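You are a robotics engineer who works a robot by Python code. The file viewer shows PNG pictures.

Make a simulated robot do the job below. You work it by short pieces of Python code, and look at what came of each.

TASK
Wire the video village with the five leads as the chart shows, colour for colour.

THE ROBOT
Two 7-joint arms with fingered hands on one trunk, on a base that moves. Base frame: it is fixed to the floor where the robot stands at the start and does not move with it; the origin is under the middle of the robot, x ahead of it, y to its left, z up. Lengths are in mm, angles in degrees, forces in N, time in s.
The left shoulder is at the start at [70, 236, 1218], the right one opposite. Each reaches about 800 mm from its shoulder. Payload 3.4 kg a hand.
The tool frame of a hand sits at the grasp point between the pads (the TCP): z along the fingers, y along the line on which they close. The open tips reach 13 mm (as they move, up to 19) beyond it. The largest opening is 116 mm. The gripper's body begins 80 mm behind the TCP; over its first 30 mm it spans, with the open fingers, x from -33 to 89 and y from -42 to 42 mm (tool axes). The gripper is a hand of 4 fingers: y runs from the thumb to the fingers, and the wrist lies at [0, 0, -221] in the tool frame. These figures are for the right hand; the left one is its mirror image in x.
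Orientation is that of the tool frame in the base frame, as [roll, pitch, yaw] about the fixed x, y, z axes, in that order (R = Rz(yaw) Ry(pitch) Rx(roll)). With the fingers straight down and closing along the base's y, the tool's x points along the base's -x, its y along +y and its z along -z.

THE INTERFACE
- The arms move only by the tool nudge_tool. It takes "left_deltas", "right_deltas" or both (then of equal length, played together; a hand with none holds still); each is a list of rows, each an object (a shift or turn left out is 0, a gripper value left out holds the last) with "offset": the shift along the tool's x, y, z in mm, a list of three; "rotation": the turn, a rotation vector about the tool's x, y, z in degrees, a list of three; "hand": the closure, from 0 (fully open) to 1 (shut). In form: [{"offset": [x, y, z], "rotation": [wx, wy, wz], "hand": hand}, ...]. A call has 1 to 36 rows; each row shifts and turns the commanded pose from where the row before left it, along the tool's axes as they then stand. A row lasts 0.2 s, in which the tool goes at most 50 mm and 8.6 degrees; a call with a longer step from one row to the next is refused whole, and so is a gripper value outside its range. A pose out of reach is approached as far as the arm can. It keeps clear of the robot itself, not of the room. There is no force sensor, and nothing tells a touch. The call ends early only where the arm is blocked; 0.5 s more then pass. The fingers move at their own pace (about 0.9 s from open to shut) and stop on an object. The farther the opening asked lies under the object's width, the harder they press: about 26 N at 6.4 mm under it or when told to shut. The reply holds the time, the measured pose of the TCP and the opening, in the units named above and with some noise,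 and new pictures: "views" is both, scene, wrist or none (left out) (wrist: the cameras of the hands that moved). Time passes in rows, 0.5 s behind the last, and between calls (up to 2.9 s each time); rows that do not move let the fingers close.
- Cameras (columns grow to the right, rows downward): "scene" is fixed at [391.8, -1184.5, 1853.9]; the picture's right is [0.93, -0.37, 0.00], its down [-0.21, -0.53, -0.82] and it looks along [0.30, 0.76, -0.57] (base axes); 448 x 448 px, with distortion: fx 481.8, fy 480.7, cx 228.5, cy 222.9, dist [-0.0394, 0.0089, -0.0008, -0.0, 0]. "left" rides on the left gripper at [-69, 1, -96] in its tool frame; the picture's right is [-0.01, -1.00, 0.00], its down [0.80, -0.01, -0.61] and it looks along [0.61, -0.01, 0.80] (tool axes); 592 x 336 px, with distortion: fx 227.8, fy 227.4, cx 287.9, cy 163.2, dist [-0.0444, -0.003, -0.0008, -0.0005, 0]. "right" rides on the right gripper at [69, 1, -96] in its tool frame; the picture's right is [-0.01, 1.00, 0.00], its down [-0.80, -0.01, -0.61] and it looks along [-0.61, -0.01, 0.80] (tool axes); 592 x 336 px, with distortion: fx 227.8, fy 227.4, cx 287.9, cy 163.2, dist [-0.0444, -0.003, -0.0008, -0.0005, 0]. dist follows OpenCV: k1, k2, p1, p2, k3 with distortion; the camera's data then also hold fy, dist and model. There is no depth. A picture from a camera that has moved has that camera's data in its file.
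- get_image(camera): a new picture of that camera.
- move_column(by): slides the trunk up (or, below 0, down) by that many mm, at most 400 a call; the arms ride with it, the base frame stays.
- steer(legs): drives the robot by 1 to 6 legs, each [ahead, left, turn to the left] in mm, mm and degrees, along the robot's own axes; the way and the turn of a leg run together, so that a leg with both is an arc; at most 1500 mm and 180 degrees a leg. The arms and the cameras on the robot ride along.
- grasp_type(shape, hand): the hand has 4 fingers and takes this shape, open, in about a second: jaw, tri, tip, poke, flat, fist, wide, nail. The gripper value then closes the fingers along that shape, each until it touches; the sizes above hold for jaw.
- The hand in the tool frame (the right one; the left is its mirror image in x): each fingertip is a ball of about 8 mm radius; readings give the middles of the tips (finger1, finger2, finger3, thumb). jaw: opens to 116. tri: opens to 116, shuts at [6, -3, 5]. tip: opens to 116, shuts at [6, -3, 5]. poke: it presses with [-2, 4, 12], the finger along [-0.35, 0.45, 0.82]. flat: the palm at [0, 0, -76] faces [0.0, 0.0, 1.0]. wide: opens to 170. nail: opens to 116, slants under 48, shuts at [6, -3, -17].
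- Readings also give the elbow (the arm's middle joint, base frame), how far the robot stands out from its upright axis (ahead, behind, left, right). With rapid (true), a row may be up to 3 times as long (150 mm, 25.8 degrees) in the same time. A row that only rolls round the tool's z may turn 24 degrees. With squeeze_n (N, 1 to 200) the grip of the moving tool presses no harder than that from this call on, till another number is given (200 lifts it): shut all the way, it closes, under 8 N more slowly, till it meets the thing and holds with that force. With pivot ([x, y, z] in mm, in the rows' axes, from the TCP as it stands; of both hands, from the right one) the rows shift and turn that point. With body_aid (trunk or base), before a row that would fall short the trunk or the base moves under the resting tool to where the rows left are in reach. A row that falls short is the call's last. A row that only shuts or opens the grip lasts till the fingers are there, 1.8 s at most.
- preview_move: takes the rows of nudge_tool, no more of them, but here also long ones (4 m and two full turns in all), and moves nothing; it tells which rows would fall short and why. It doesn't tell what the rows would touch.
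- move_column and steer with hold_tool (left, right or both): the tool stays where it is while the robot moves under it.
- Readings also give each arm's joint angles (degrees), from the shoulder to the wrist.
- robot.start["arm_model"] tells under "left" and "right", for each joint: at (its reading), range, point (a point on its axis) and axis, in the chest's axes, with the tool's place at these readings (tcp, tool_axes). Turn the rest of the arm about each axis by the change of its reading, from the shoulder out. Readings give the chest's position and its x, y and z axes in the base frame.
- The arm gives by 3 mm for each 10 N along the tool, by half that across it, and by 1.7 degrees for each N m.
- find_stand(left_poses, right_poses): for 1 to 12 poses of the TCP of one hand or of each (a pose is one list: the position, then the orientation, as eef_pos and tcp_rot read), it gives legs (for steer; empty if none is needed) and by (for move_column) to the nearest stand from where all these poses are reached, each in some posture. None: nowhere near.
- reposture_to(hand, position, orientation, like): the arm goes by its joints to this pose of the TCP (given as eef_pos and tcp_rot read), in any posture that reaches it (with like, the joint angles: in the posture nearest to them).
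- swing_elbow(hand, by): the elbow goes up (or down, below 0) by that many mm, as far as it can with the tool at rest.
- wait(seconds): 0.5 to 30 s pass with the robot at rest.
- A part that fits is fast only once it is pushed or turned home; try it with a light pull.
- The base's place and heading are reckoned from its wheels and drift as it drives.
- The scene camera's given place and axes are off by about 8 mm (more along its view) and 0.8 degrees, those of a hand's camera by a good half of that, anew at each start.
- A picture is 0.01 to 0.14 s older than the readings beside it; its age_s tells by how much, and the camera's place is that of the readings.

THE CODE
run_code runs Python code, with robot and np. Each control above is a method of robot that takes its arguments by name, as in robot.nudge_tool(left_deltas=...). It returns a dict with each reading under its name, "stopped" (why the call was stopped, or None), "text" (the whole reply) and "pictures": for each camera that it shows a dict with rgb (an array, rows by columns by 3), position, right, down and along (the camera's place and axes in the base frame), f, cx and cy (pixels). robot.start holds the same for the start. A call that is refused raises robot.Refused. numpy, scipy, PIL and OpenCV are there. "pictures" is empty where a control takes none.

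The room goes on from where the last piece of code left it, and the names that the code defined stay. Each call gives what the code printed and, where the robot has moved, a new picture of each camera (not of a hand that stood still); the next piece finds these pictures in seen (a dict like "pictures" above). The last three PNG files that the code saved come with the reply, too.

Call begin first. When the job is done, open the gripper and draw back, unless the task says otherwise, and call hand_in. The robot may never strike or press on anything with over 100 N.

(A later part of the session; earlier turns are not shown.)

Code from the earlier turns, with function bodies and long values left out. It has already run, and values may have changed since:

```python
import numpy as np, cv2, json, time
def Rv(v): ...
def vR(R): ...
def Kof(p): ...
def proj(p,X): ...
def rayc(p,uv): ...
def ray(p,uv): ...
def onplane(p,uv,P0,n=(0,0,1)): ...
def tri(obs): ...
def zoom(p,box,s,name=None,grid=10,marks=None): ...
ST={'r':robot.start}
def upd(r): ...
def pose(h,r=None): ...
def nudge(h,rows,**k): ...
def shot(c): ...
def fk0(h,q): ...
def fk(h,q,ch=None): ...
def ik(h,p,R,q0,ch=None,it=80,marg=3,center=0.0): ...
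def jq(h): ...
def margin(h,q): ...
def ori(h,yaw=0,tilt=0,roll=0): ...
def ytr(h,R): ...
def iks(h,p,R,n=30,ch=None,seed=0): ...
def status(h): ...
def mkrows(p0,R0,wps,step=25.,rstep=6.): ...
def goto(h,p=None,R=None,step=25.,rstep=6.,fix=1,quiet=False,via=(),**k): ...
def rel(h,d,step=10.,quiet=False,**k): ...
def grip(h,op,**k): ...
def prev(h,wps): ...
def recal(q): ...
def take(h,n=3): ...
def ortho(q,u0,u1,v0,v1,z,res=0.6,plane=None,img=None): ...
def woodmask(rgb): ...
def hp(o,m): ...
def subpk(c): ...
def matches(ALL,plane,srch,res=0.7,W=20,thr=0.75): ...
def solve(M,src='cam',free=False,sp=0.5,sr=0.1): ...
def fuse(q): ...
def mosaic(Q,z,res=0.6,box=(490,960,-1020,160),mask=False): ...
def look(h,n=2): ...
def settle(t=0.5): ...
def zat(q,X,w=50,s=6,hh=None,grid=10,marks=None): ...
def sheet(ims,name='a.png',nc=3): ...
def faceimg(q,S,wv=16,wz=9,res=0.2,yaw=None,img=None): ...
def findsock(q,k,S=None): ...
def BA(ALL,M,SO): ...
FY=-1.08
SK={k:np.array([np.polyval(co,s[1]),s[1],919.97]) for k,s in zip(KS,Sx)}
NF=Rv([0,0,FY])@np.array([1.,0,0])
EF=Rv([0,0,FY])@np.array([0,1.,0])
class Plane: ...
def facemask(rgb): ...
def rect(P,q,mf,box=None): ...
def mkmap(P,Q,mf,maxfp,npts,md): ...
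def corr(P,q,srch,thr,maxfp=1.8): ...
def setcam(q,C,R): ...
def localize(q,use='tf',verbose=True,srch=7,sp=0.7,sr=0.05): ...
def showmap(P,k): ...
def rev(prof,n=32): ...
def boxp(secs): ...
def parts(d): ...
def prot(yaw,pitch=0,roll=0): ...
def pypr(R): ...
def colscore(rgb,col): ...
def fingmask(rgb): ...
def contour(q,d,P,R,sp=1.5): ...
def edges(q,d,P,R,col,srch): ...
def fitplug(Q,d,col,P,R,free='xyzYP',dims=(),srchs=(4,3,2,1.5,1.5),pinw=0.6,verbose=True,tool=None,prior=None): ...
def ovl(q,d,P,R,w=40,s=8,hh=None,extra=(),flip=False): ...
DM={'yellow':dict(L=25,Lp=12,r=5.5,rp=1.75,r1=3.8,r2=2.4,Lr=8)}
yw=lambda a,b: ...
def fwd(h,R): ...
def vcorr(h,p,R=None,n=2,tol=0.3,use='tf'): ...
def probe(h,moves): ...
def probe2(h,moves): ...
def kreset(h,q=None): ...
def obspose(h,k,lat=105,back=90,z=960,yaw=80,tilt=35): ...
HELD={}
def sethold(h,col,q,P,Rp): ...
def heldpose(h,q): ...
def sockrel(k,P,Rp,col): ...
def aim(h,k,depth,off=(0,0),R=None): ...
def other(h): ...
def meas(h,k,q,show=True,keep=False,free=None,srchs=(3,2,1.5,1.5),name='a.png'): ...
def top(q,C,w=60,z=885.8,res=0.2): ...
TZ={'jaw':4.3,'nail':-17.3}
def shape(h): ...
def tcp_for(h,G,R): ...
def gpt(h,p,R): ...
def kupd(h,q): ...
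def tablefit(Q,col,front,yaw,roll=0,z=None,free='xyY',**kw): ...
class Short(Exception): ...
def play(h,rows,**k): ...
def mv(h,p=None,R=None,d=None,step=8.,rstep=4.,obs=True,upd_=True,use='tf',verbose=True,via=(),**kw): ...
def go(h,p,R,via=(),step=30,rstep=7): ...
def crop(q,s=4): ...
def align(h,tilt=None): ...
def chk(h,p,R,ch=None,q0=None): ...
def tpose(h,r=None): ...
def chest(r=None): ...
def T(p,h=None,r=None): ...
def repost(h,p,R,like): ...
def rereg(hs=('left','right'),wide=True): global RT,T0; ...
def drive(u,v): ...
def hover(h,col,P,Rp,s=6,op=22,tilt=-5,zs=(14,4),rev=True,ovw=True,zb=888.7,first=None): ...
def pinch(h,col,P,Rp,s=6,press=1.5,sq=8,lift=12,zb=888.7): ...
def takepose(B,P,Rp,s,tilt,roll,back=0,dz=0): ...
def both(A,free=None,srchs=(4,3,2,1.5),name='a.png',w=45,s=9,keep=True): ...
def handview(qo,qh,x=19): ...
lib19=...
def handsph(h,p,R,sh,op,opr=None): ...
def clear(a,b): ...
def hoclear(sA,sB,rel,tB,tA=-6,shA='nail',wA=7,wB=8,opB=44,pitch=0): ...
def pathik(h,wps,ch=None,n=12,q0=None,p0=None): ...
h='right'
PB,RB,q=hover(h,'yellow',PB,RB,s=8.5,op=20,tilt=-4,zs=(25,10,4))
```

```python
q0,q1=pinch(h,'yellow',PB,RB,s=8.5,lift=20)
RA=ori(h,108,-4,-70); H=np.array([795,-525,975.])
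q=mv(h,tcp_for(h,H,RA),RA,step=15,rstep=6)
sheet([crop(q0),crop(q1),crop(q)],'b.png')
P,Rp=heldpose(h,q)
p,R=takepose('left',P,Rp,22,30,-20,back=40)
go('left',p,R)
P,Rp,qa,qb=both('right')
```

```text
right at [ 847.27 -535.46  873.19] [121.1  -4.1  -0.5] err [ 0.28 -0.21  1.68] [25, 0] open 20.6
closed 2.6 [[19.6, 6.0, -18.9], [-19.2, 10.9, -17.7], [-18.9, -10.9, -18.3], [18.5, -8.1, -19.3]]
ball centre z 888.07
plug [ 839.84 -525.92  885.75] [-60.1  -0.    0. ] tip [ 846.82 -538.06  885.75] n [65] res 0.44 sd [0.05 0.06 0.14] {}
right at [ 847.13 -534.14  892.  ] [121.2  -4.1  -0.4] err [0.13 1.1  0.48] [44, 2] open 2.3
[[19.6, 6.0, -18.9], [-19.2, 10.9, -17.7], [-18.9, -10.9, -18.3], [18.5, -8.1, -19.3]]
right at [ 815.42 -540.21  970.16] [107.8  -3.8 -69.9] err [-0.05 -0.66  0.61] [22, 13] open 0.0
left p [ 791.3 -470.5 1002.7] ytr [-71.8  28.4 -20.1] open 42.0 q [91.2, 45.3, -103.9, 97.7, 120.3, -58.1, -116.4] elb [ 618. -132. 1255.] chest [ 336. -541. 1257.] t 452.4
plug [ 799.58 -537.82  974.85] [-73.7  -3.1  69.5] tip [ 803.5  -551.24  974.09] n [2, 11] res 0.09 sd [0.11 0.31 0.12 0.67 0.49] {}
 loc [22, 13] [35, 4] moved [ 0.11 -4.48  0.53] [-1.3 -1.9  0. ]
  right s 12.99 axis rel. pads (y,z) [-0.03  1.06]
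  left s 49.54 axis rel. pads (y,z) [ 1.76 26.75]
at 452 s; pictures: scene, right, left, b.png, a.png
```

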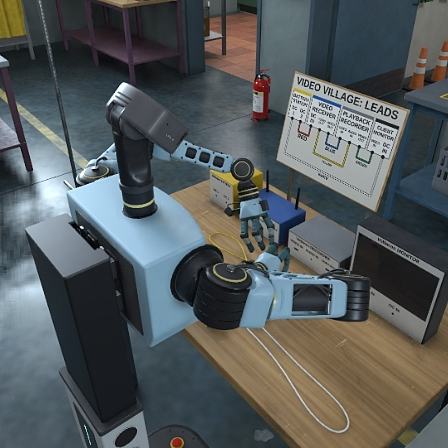

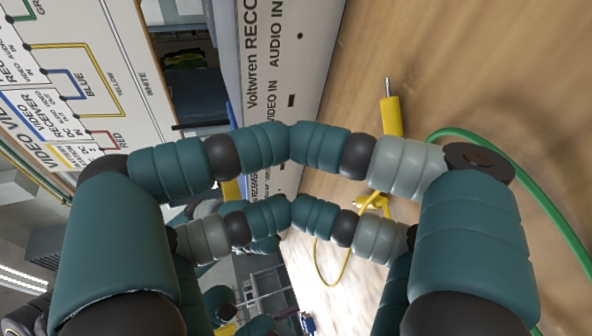

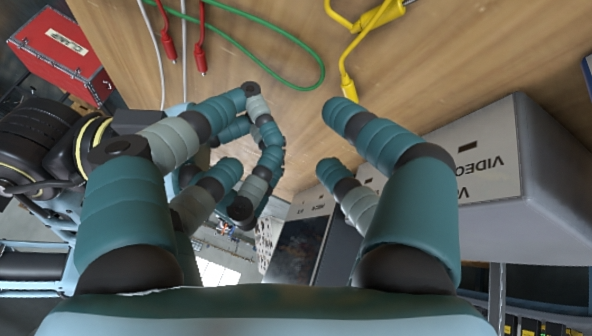

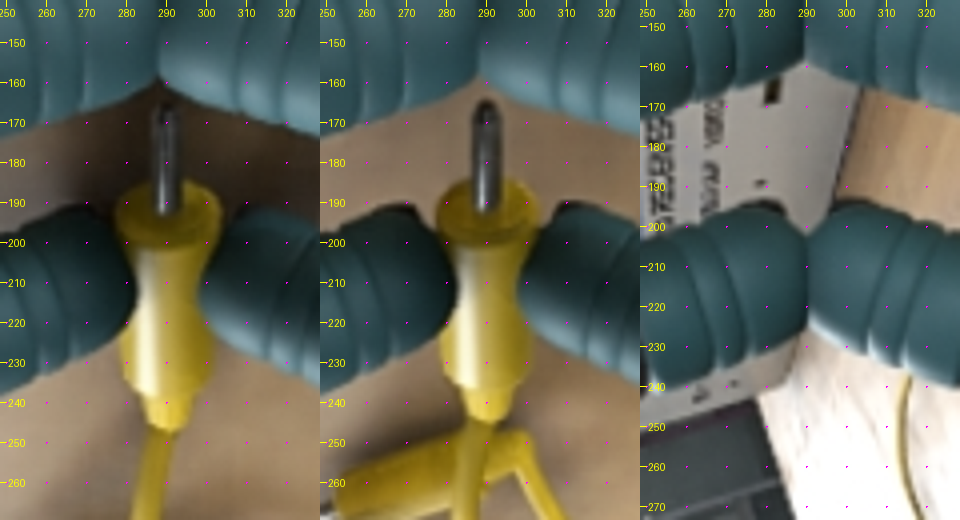

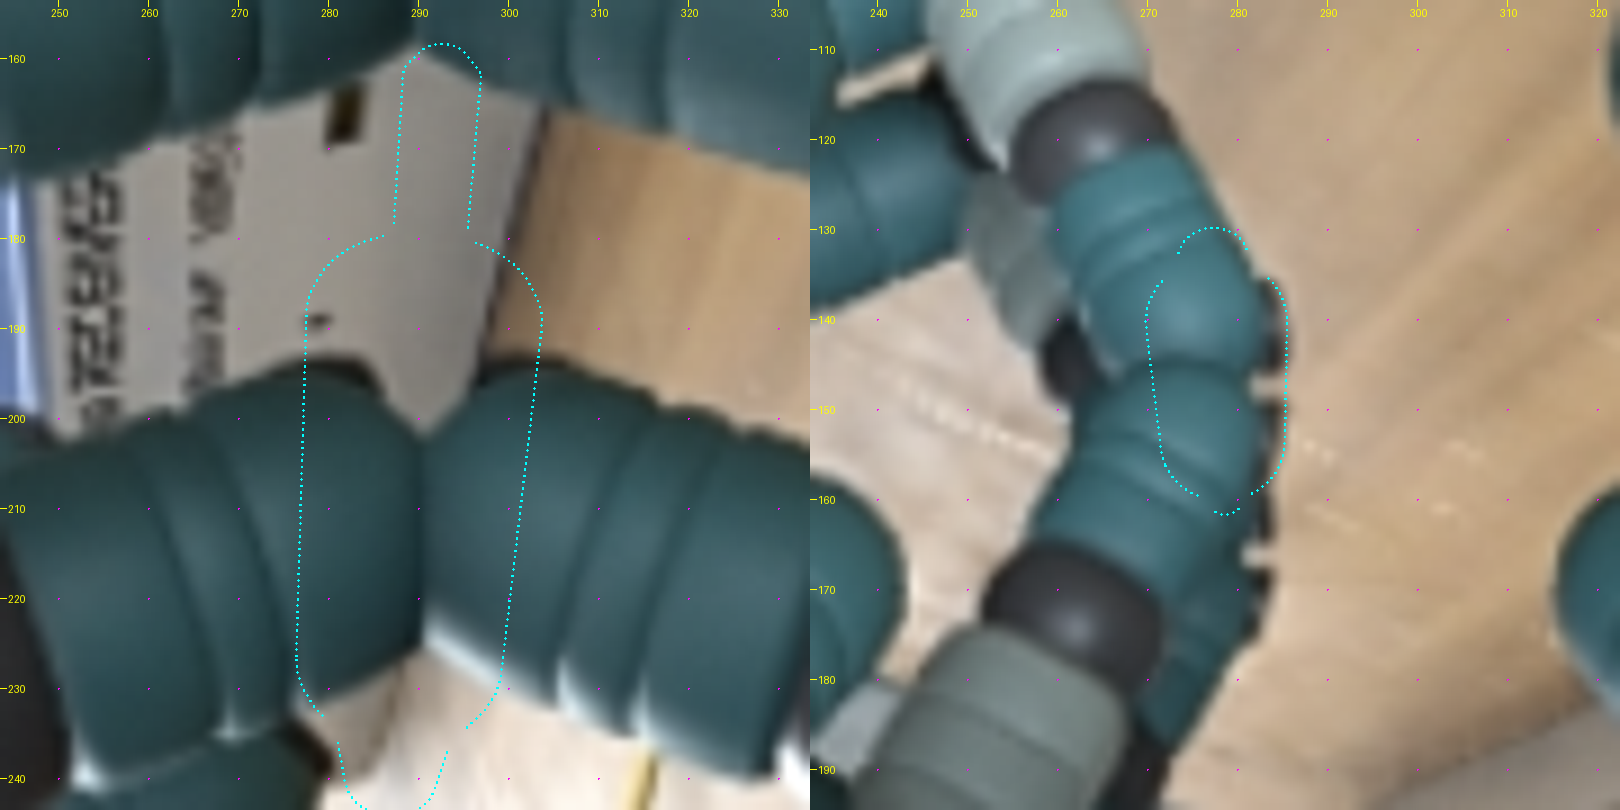

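```python
go('left',(790,-380,1050),ori('left',-72,30,-20))
grip('right',116); go('right',(810,-540,950),ori('right',100,0))
q=localize(look('right')); sheet([top(q,(815,-490),90)])
```

```text
left p [ 791.2 -383.8 1048.2] ytr [-71.9  30.2 -19.6] open 42.0 q [93.1, 60.1, -99.4, 100.3, 123.6, -68.0, -124.8] elb [ 566.  -86. 1267.] chest [ 335. -542. 1262.] t 453.9
right p [ 809.6 -539.5  949.2] ytr [100.1  -0.    0. ] open 115.8 q [79.7, 12.2, -92.9, 80.4, 80.7, -83.1, -121.5] elb [ 670. -812. 1210.] chest [ 335. -541. 1262.] t 458.0
loc right [ 0.12  0.13  0.21  0.09 -0.02  0.04] [67, 7] 0.11 tcp [ 808.75 -538.91  949.46] [100.13   0.06  -0.06]
at 458 s; pictures: scene, right, left, a.png
```

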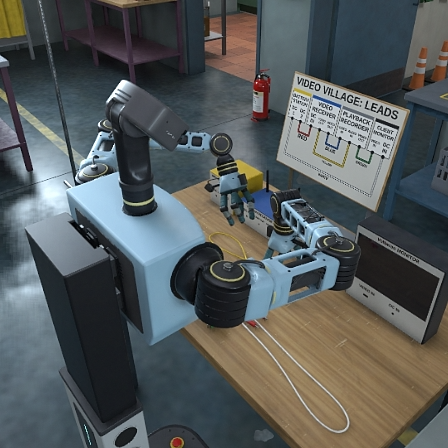

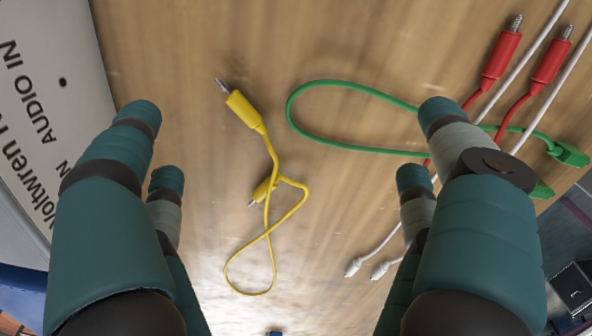

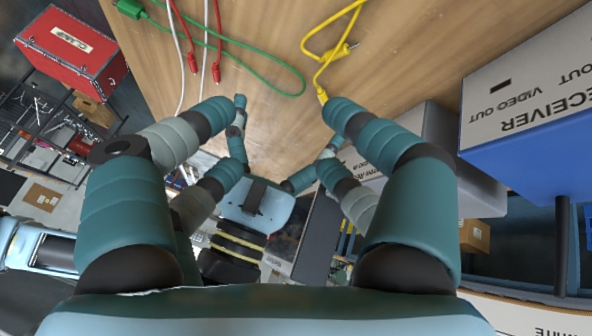

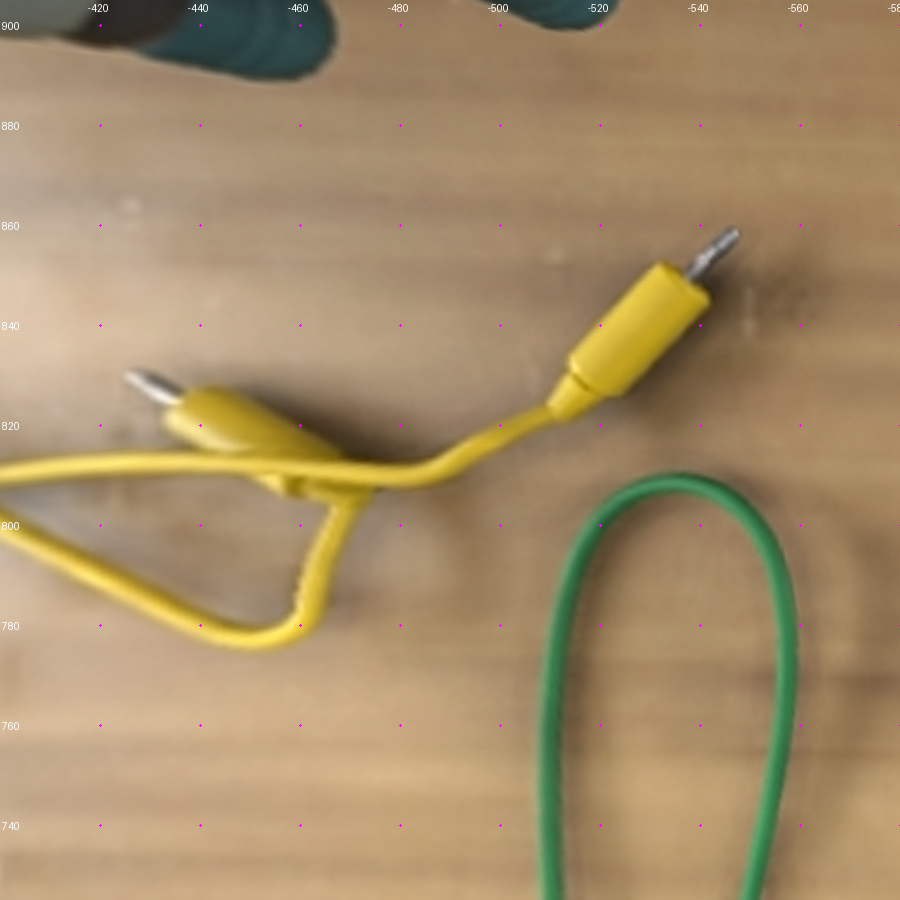

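```python
h='right'; PB,RB=tablefit([q],'yellow',(848,-537),-47,srchs=(8,5,3,2,1.5))
go(h,(800,-530,960),ori(h,20,0)); upd(robot.grasp_type(shape='jaw',hand=h)); grip(h,24,squeeze_n=200)
grip('left',116); go('left',(835,-340,985),ori('left',-80,35))
go(h,tcp_for(h,[836,-525,930],ori(h,-47,-5)),ori(h,-47,-5))
PB,RB,q=hover(h,'yellow',PB,RB,s=18,op=24,tilt=-5,zs=(14,4),rev=False,zb=889.5)
```

```text
plug [ 849.   -537.16  885.75] [-44.6  -0.    0. ] tip [ 858.97 -546.99  885.75] n [99] res 0.21 sd [0.06 0.06 0.15] {}
right p [ 799.1 -531.2  960.4] ytr [19.8  0.3  0. ] open 115.8 q [78.2, 11.4, -89.4, 82.2, 78.3, -86.5, -39.2] elb [ 670. -804. 1208.] chest [ 335. -541. 1262.] t 461.0
left p [ 831.8 -339.5  982.9] ytr [-80.2  35.1  -0.1] open 114.8 q [85.3, 64.5, -99.5, 97.7, 116.3, -54.7, -148.8] elb [ 548.  -75. 1239.] chest [ 336. -542. 1254.] t 466.4
right p [ 824.8 -511.6  935.8] ytr [-47.   -5.2  -0.2] open 23.1 q [74.2, 5.4, -84.4, 67.5, 78.9, -86.2, 18.0] elb [ 666. -779. 1179.] chest [ 336. -540. 1250.] t 468.9
right at [ 822.55 -511.17  909.57] [-44.5  -5.   -0.2] err [-0.42  0.33 -0.13] [62, 0] open 23.1
plug [ 849.18 -538.04  885.75] [-44.3  -0.    0. ] tip [ 859.21 -547.81  885.75] n [89] res 0.28 sd [0.08 0.09 0.15] {}
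right at [ 823.47 -512.3   901.07] [-44.5  -5.   -0.3] err [0.46 0.22 1.37] [57, 0] open 23.1
plug [ 849.09 -538.5   885.75] [-45.3  -0.    0. ] tip [ 858.93 -548.45  885.75] n [90] res 0.31 sd [0.07 0.08 0.15] {}
at 470 s; pictures: scene, right, left, a.png
```

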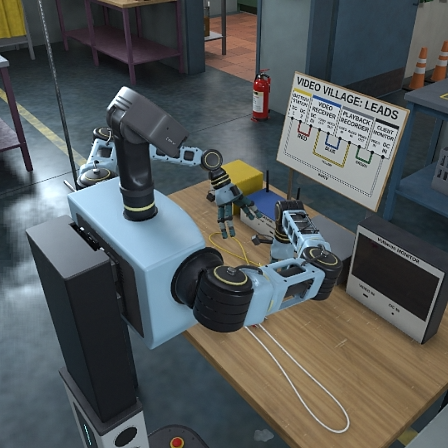

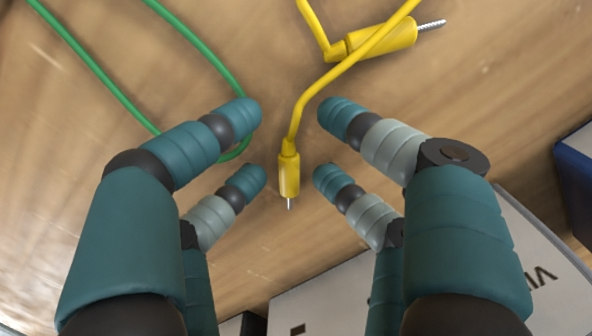

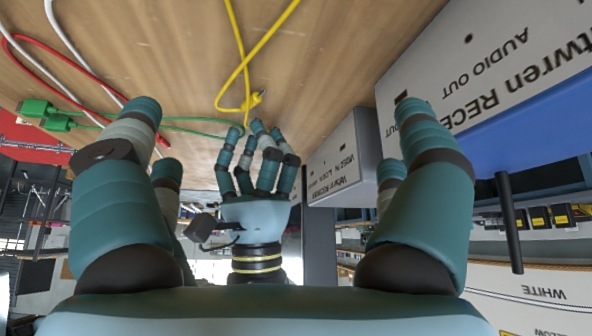

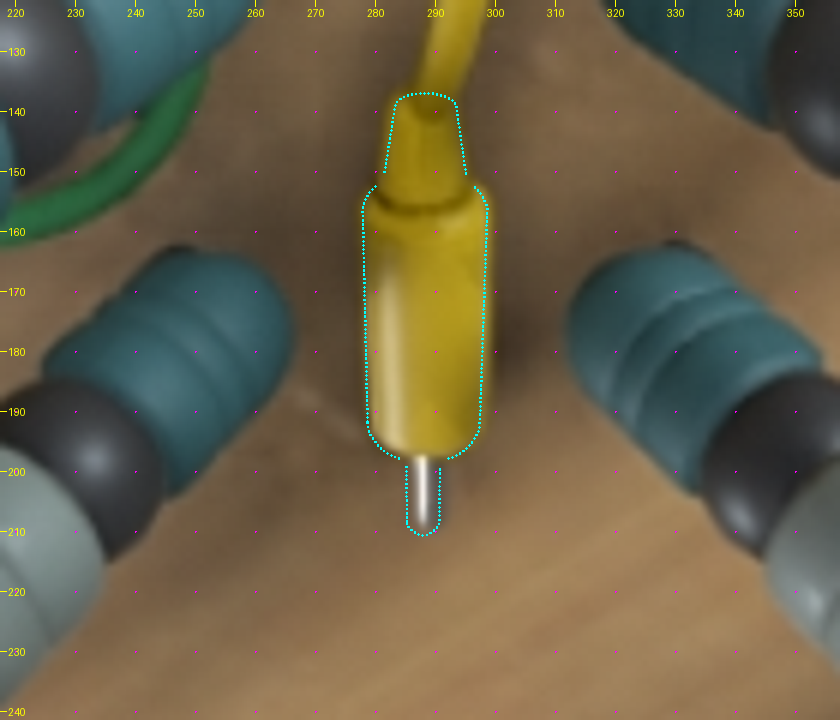

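```python
q0,q1=pinch(h,'yellow',PB,RB,s=18,press=1.5,sq=200,lift=25,zb=889.5)
k='reca'
R=ori(h,-1,-2)
q=mv(h,aim(h,k,-35,R=R),R,step=15,rstep=7)
p,Ro=obspose('left','reca',lat=125,z=965); go('left',p,Ro)
q=localize(look(h)); q2,P,Rp=meas(h,k,q,keep=True,srchs=(4,3,2,1.5))
sheet([crop(q0),crop(q1),crop(q)],'b.png'); print(ST['r']['right_fingertips'])
```

```text
right at [ 823.22 -511.94  895.7 ] [-44.5  -5.   -0.2] err [0.01 0.74 1.48] [55, 1] open 23.1
closed 0.1 [[18.8, 8.9, 5.3], [-19.0, 9.6, 4.4], [-19.1, -9.8, 4.8], [19.0, -5.1, 5.3]]
ball centre z 889.94
plug [ 849.44 -537.27  885.75] [-44.  -0.   0.] tip [ 859.52 -546.99  885.75] n [64] res 0.21 sd [0.06 0.08 0.13] {}
right at [ 823.87 -512.03  918.55] [-44.5  -5.   -0.2] err [ 0.65  0.65 -0.66] [60, 3] open 0.1
[[19.5, 9.0, 6.1], [-19.1, 11.4, 4.6], [-19.0, -11.0, 5.2], [19.0, -5.1, 5.3]]
right at [ 845.73 -544.09  927.98] [-1.  -2.1  0.3] err [-0.7   0.61  0.46] [78, 18] open 0.1
left p [ 845.6 -416.9  966.4] ytr [-81.   34.9  -0.3] open 114.8 q [87.8, 51.8, -104.6, 95.4, 114.4, -48.0, -140.3] elb [ 595. -110. 1238.] chest [ 336. -542. 1250.] t 478.9
loc right [ 0.12  0.3   0.46 -0.02  0.02  0.02] [78, 13] 0.09 tcp [ 845.48 -543.61  928.21] [-1.01 -2.14  0.18]
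 tip(depth,left,up) rigid [-35.99   1.09   0.56] [0.6 2.7 0.3]  fit [-36.02   1.05  -2.1 ] [ 0.5 -0.4  0.3] obs [37, 14]
[[19.5, 9.0, 6.1], [-19.1, 11.4, 4.6], [-19.0, -11.0, 5.2], [19.0, -5.1, 5.3]]
at 479 s; pictures: scene, right, left, a.png, b.png
```

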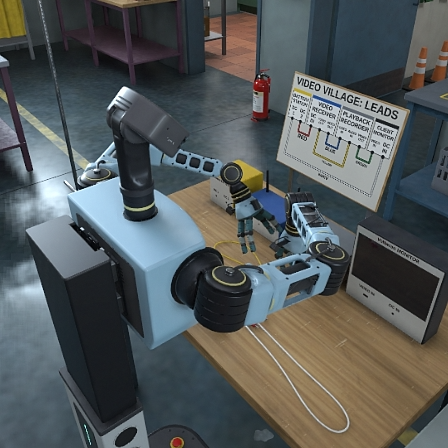

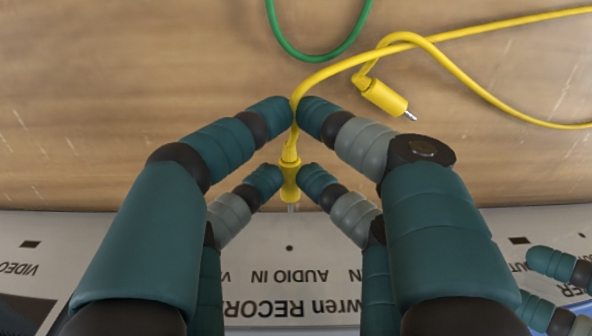

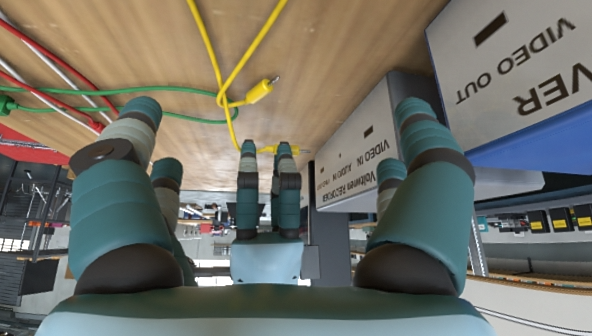

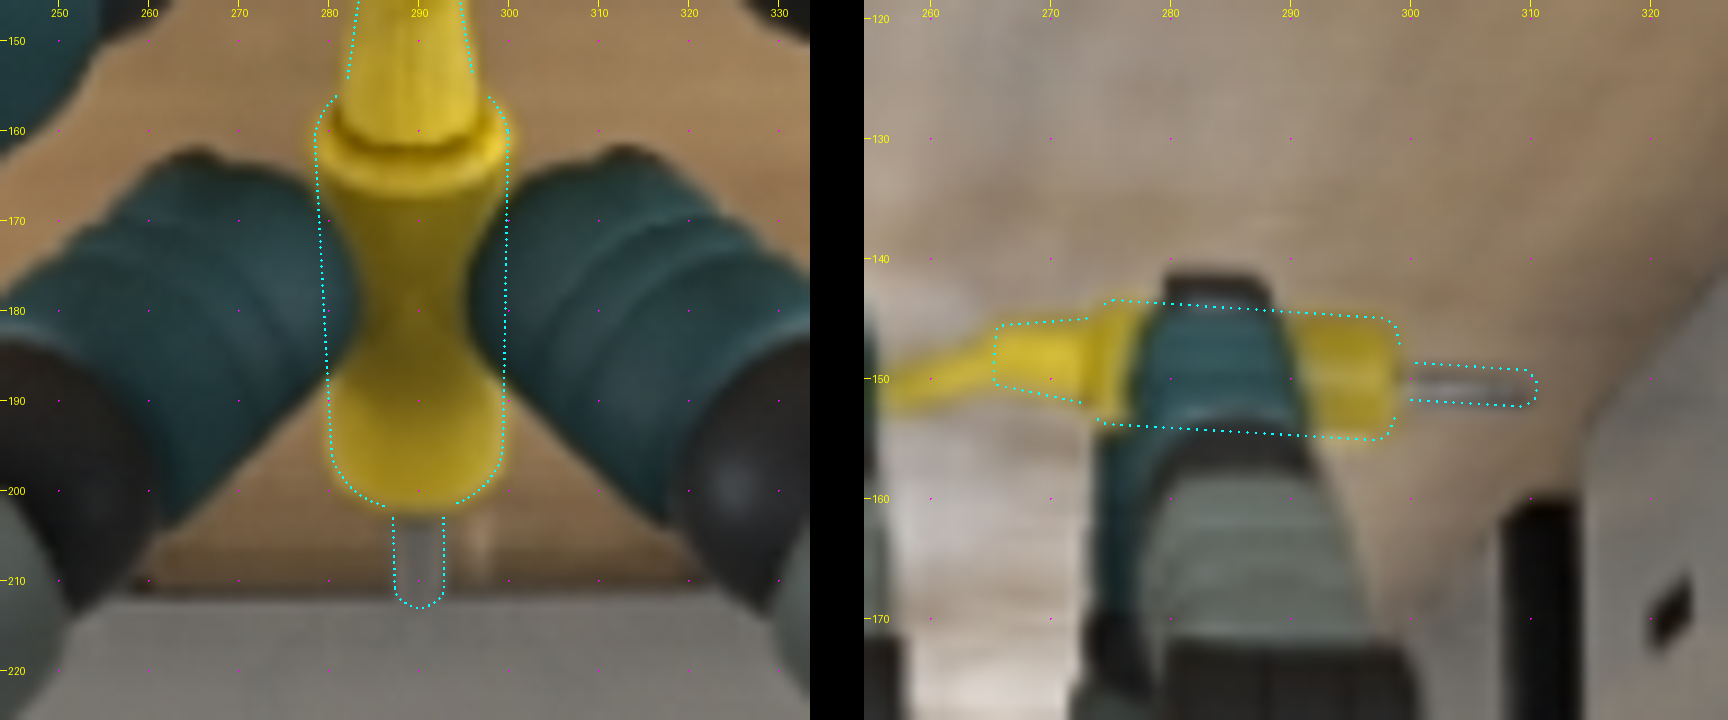

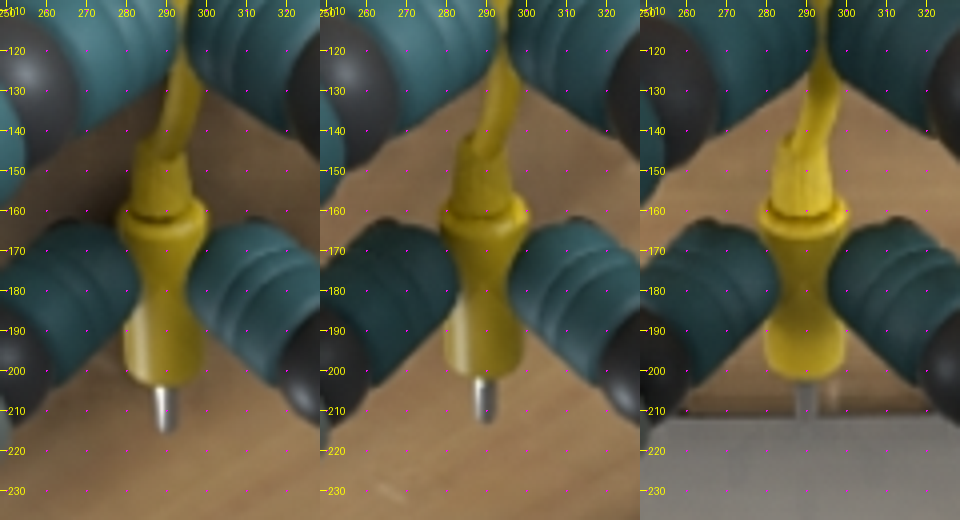

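```python
lib20 = r'''
def approach(h,k,deps=(-10,-4,-2.2),tries=4,tol=0.55,fitevery=False):
    for dep in deps:
        q=mv(h,aim(h,k,dep),verbose=False); a,b=sockrel(k,*heldpose(h,q),HELD[h]['col']); print('  tip',a.round(2),'open',ST['r'][h+'_opening'])
    for i in range(tries):
        if np.hypot(a[1],a[2])<tol: break
        q=mv(h,aim(h,k,deps[-1]+0.5*(-1)**i),verbose=False); a,b=sockrel(k,*heldpose(h,q),HELD[h]['col']); print('  tip',a.round(2))
    return q
'''
open('lib20.py','w').write(lib20); exec(lib20)
q=approach(h,k); q2,P,Rp=meas(h,k,q,name='b.png')
a,_=sockrel(k,P,Rp,'yellow')
if np.hypot(a[1],a[2])<0.9 and a[0]>-5:
    q=mv(h,aim(h,k,4),step=2,upd_=False); q2,P,Rp=meas(h,k,q)
```

```text
tip [-10.71  -1.25   0.49] open 0.1
  tip [-4.11  0.48 -0.65] open 0.1
  tip [-2.11  0.02 -0.44] open 0.1
 tip(depth,left,up) rigid [-2.11  0.02 -0.44] [ 0.5 -0.4  0.3]  fit [-2.1   0.2  -0.52] [ 0.6 -0.6  0.3] obs [30, 14]
right at [ 884.12 -545.71  930.33] [-1.  -2.1  0.2] err [-1.35 -0.3   0.02] [62, 14] open 0.1
 tip(depth,left,up) rigid [ 2.67 -0.35  0.08] [ 0.4 -0.3  0.3]  fit [ 2.57  0.15 -0.59] [ 1.1 -1.4  0.3] obs [28, 14]
at 483 s; pictures: scene, right, b.png, a.png
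```

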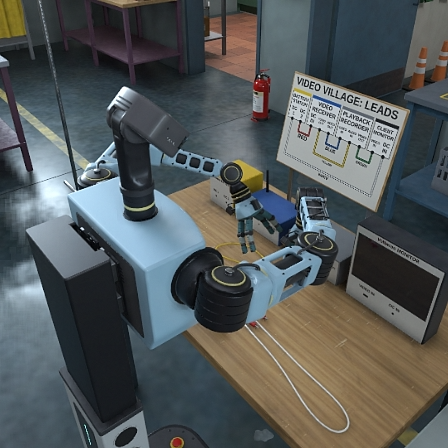

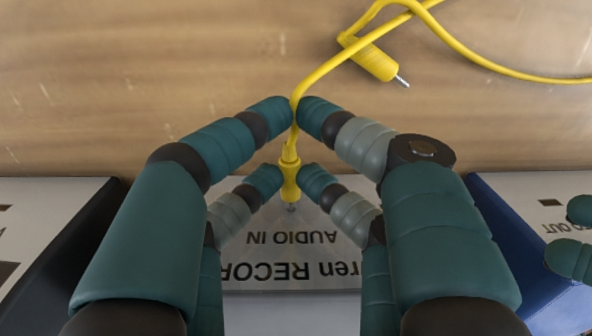

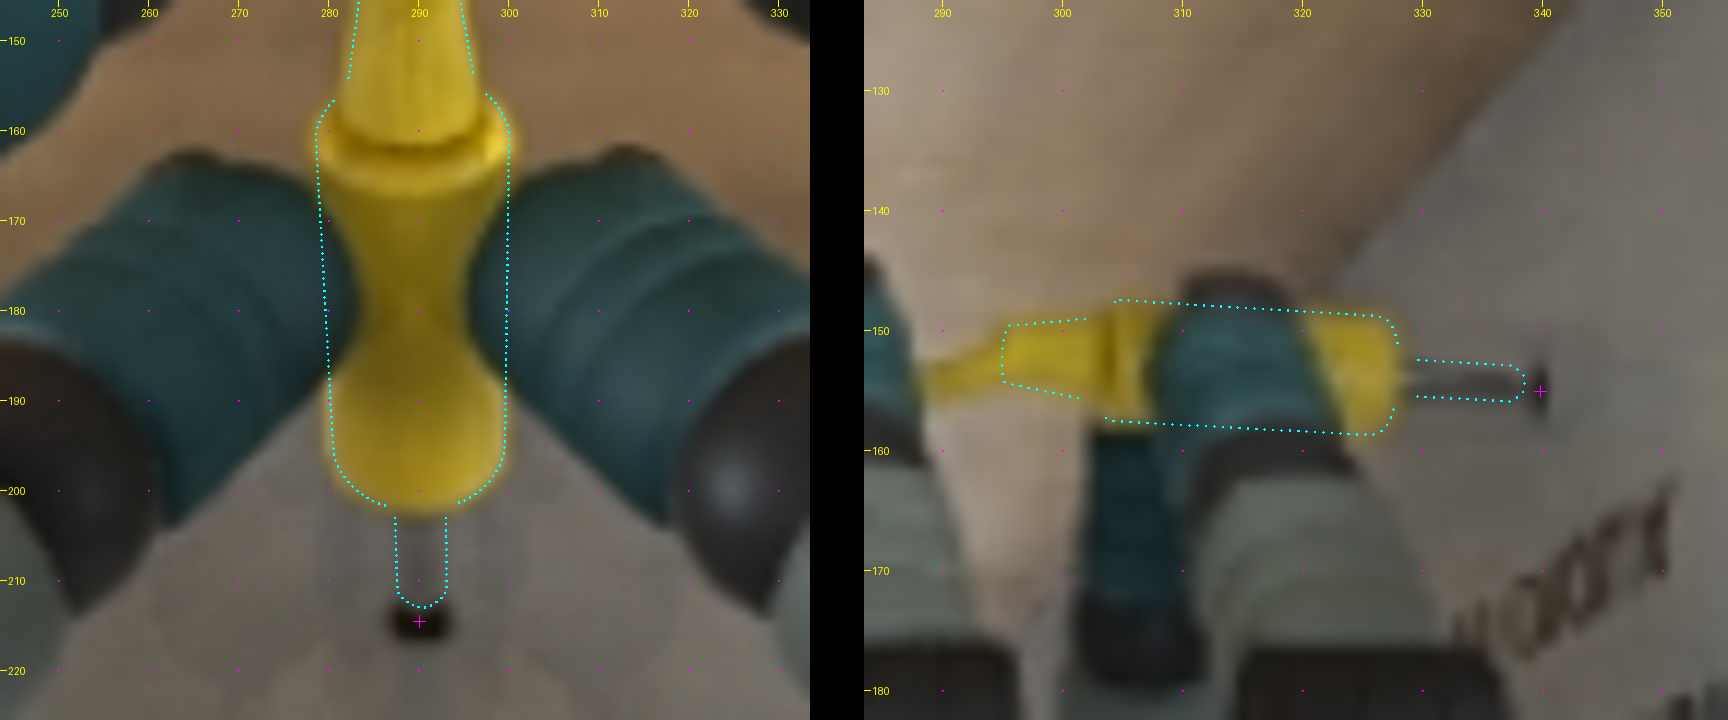

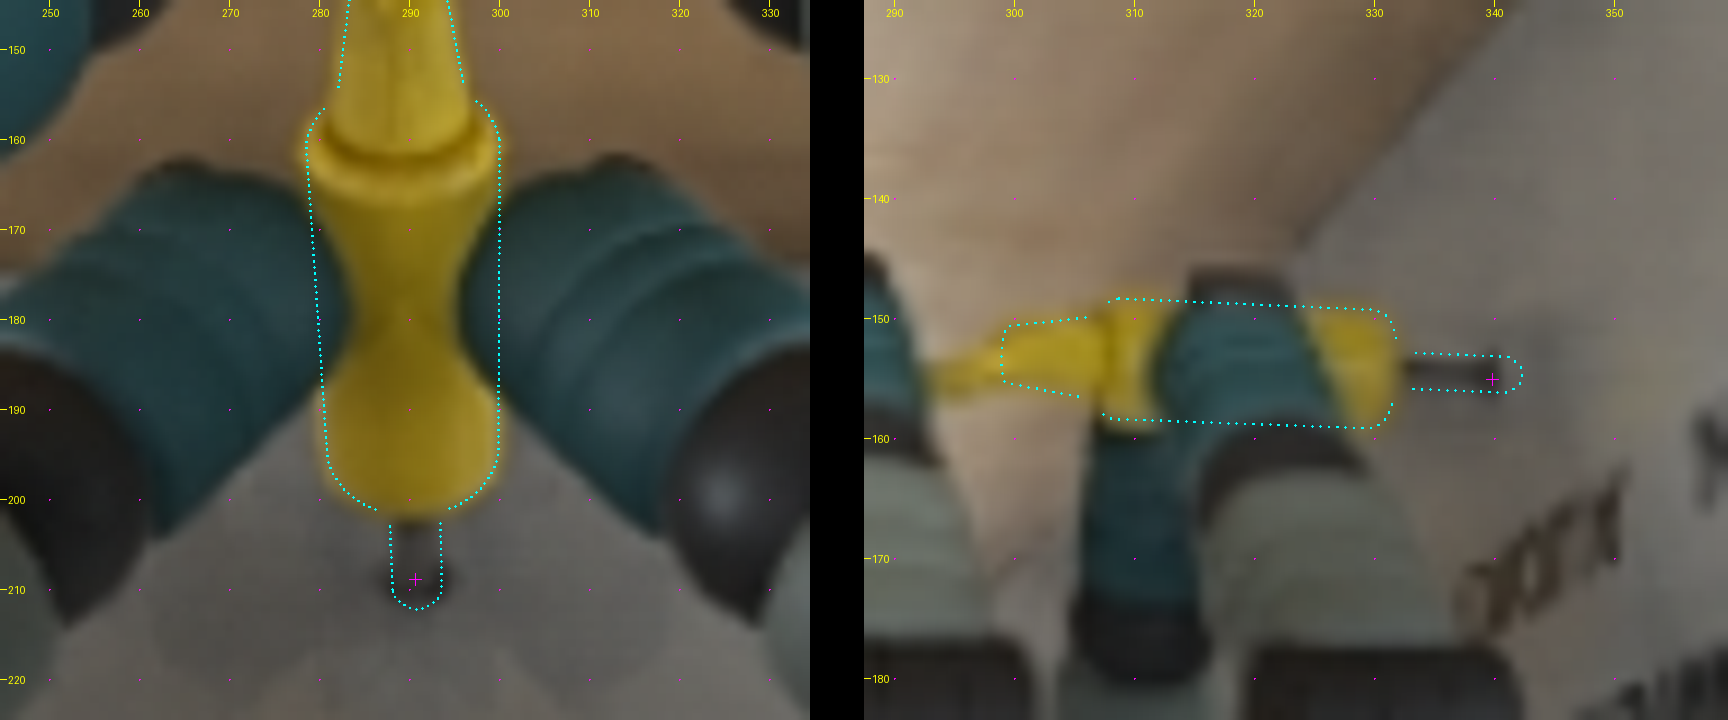

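```python
for dep in [9,13]:
    q=mv(h,aim(h,k,dep),step=2,upd_=False); q2,P,Rp=meas(h,k,q,name='b.png' if dep==9 else 'a.png')
    if ST['r']['right_fingertips'][1][1]<8: print('lost'); break
print(ST['r']['right_fingertips'])
```

```text
right at [ 888.49 -544.65  931.36] [-1.  -2.1  0.2] err [-1.98  0.86  1.05] [62, 14] open 0.1
 tip(depth,left,up) rigid [7.01 0.87 1.07] [ 0.5 -0.4  0.3]  fit [4.92 2.92 0.78] [3.2 5.5 0.3] obs [29, 14]
right at [ 892.86 -544.94  931.54] [-1.  -2.   0.2] err [-1.61  0.65  1.23] [58, 12] open 0.1
 tip(depth,left,up) rigid [11.4   0.63  1.34] [ 0.5 -0.3  0.3]  fit [10.58  0.52  2.  ] [-0.2  8.9  0.3] obs [27, 10]
lost
[[19.3, 8.8, 4.5], [-18.8, 5.0, 2.9], [-19.2, -5.9, 3.1], [19.0, -5.1, 5.3]]
at 485 s; pictures: scene, right, b.png, a.png
```

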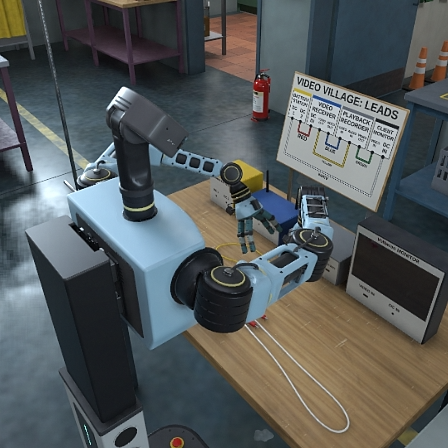

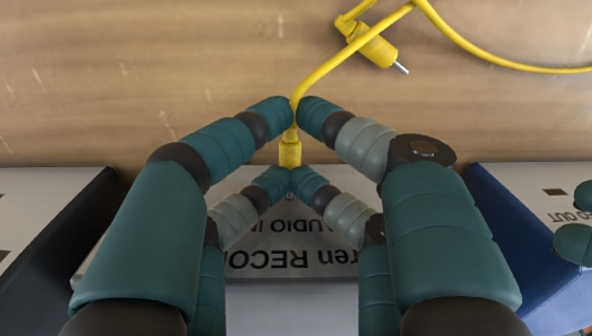

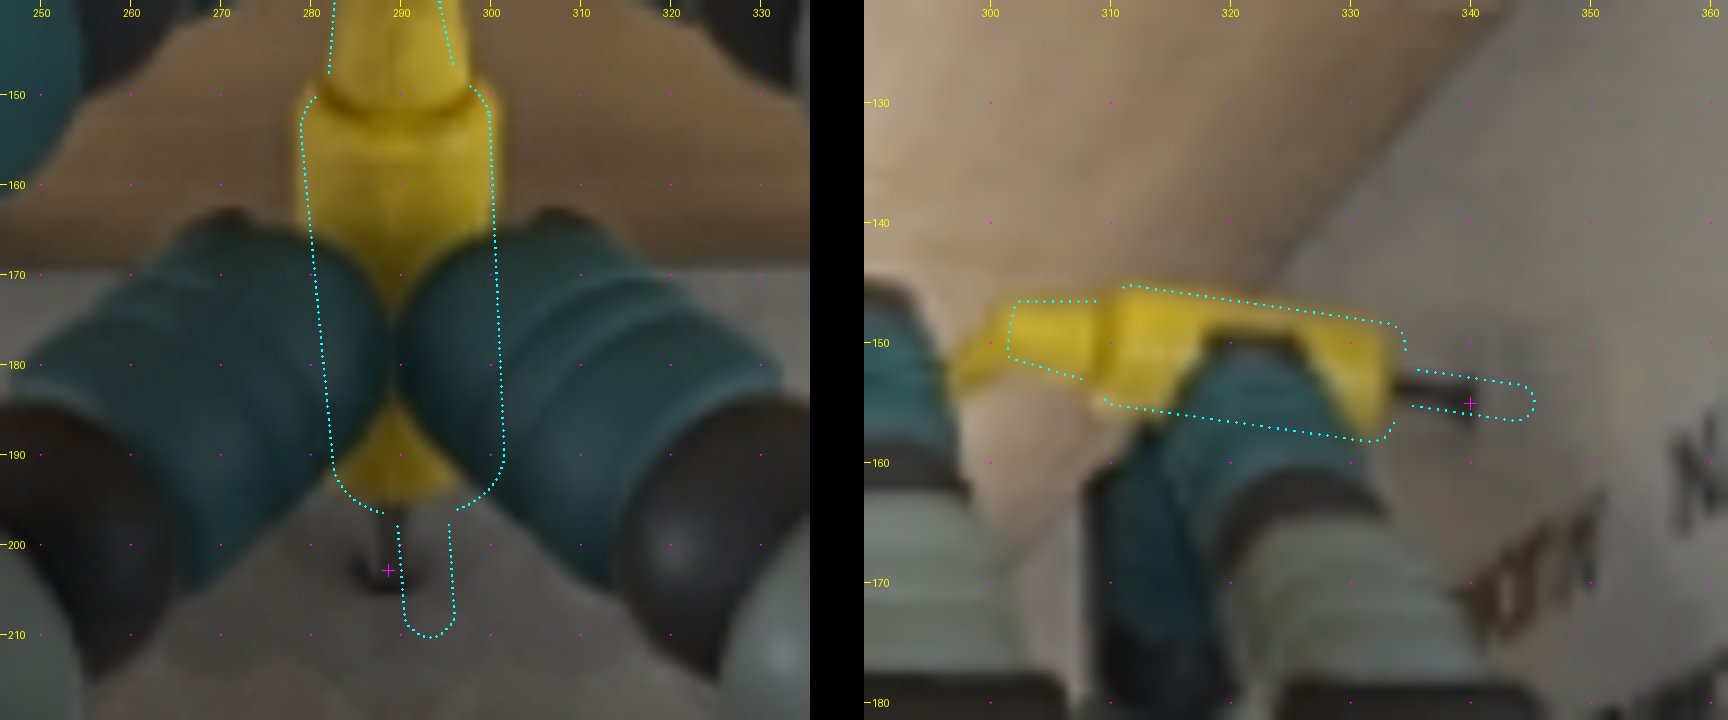

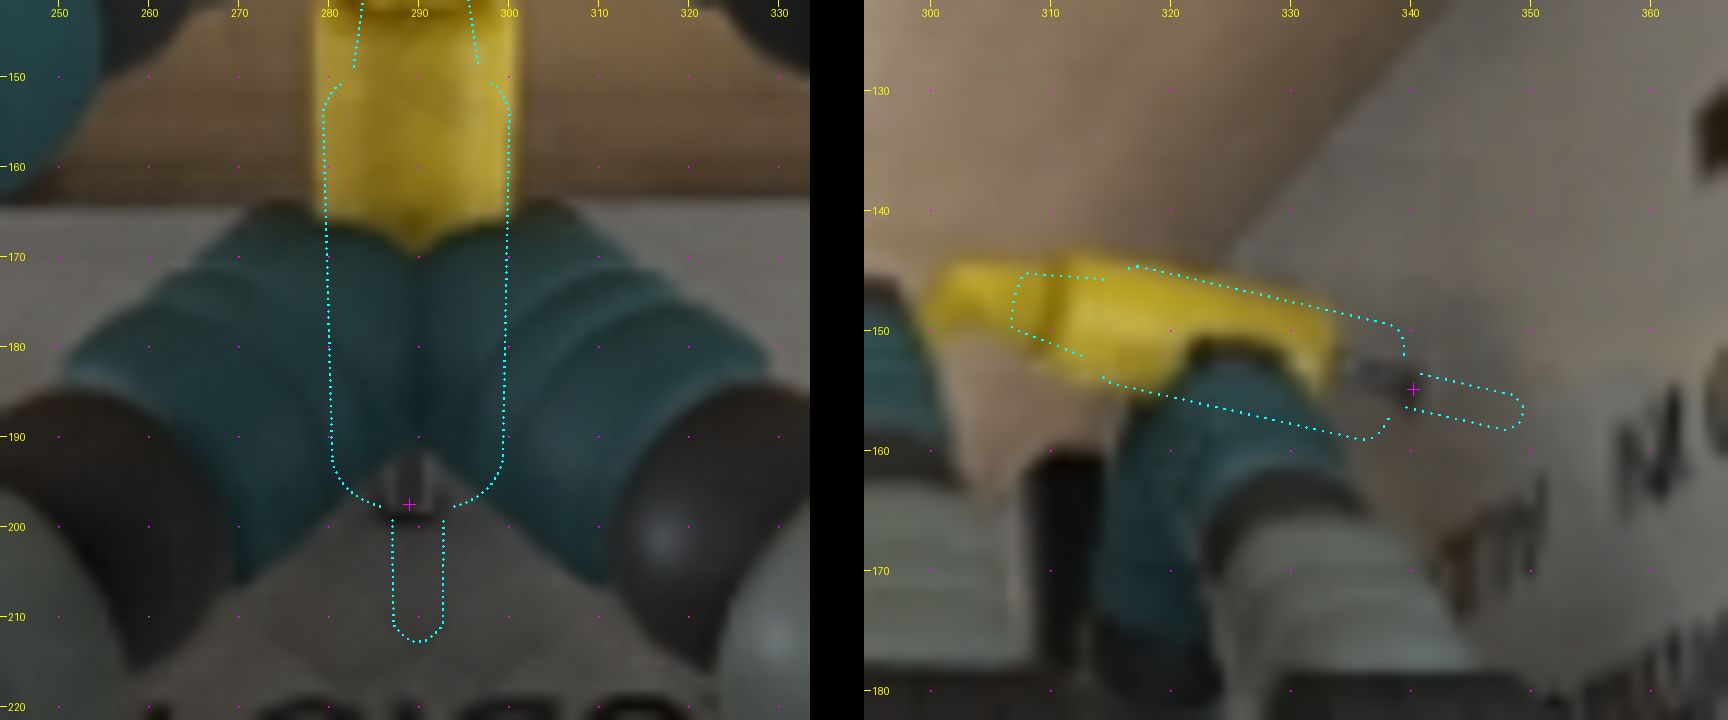

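```python
lib21 = r'''
def sockpose(k,col,depth,yaw=0,pitch=0,roll=0):
    R=prot(FY+yaw,pitch,roll); return SK[k]-R[:,0]*(DM[col]['Lp']-depth),R
def seen_in(h,k,col,depth,pitch=0,yaw=0,srchs=(5,3,2,1.5),name='a.png',Q=None,roll=0):
    Q=Q or [localize(look(x),verbose=False) for x in (h,other(h))]
    P,R=sockpose(k,col,depth,yaw,pitch,roll)
    def pr(p,r):
        t=((SK[k]-p)@NF)/(r[:,0]@NF); e=p+r[:,0]*t-SK[k]; return np.array([e@EF,e[2]])/0.1
    P,Rp,_=fitplug(Q,DM[col],col,P,R,free='xyzYP' if 'r' in DM[col] else 'xyzYPR',srchs=srchs,verbose=False,pinw=0.0,prior=pr)
    c,d=sockrel(k,P,Rp,col); gap=(SK[k]-P)@NF
    print(' in socket: depth',c[0].round(2),'gap',gap.round(2),'ypr',d.round(1),[q['loc'][1] for q in Q])
    q=Q[0]; g=gpt(h,q['tp'],q['tR']); s_=(P-g)@Rp[:,0]; e=q['tR'].T@(P-Rp[:,0]*s_-g); print('  pads: s',s_.round(2),'axis rel. pads (y,z)',e[1:].round(2))
    sheet([ovl(Q[0],DM[col],P,Rp,45,9,40,extra=[SK[k]])]+[ovl(x,DM[col],P,Rp,36,12,30,extra=[SK[k]]) for x in Q[1:]],name)
    return P,Rp,Q
'''
open('lib21.py','w').write(lib21); exec(lib21)
grip(h,28); settle()
P,Rp,Q=seen_in(h,k,'yellow',4,9)
```

```text
in socket: depth 3.42 gap 10.46 ypr [-0.3  7.5 -0. ] [[51, 5], [29, 14]]
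  pads: s 8.49 axis rel. pads (y,z) [-0.12  8.13]
at 487 s; pictures: scene, right, a.png
```

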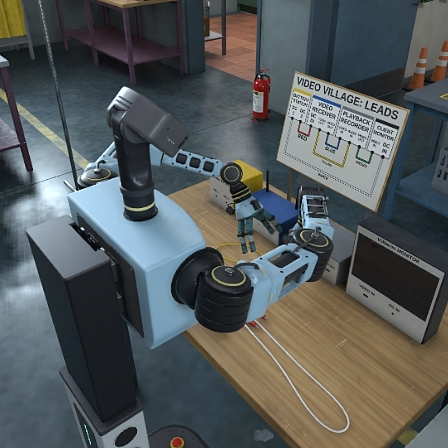

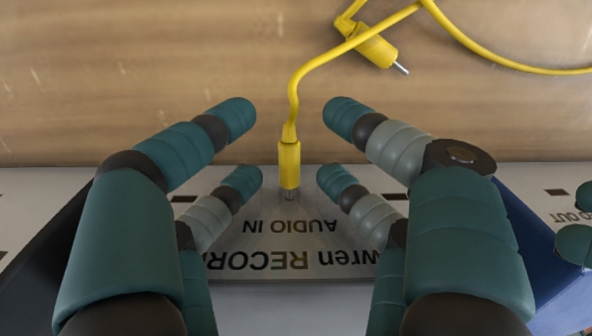

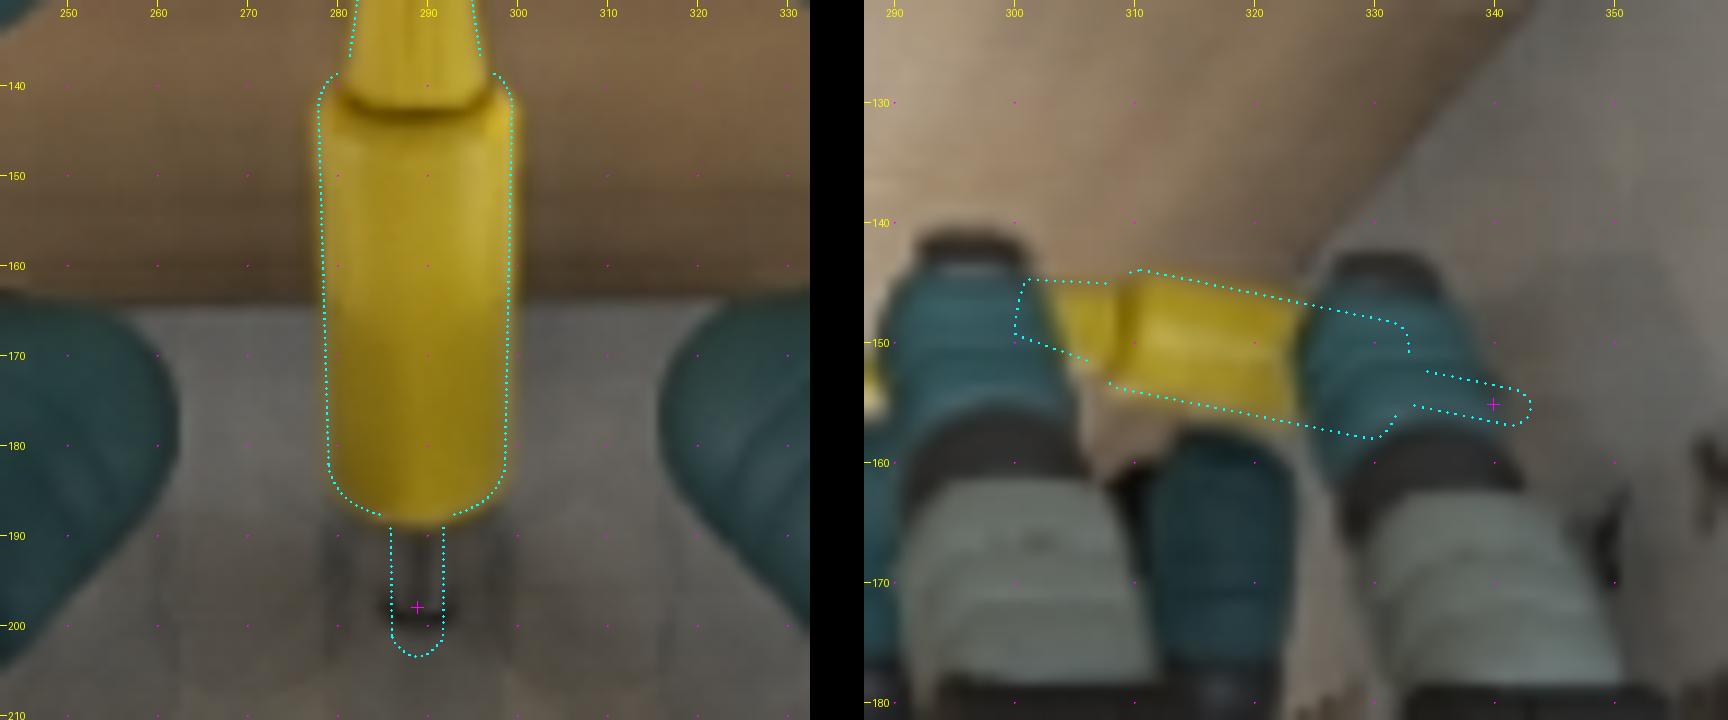

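```python
kreset(h,Q[0])
R=ori(h,FY,15); G=P-Rp[:,0]*19
mv(h,d=-NF*10,obs=False)
q=mv(h,tcp_for(h,G,R),R); q=mv(h,tcp_for(h,G,R))
P,Rp,Q=seen_in(h,k,'yellow',3.4,7.5,name='b.png')
r=nudge(h,[{'hand':1-14/116},{},{'hand':1-3/116},{},{}],squeeze_n=200); print(r[h+'_opening'],r[h+'_fingertips'])
P,Rp,Q=seen_in(h,k,'yellow',3.4,7.5)
```

```text
right at [ 884.73 -545.73  914.82] [-0.9 15.3 -0. ] err [ 1.15 -1.06 -0.45] [39, 10] open 28.9
right at [ 883.28 -545.21  915.2 ] [-1.  15.3  0. ] err [-0.3  -0.55 -0.07] [44, 11] open 28.9
 in socket: depth 3.17 gap 10.73 ypr [-0.3  6.8 -0. ] [[44, 11], [29, 15]]
  pads: s 19.01 axis rel. pads (y,z) [ 0.54 -0.2 ]
6.9 [[19.4, 3.7, 2.6], [-19.3, 11.4, 4.5], [-18.3, -10.6, 3.9], [19.1, -5.6, 2.3]]
 in socket: depth 2.94 gap 10.98 ypr [-0.9  6.1  0. ] [[47, 13], [26, 16]]
  pads: s 18.92 axis rel. pads (y,z) [ 0.58 -0.65]
at 494 s; pictures: scene, right, b.png, a.png
```

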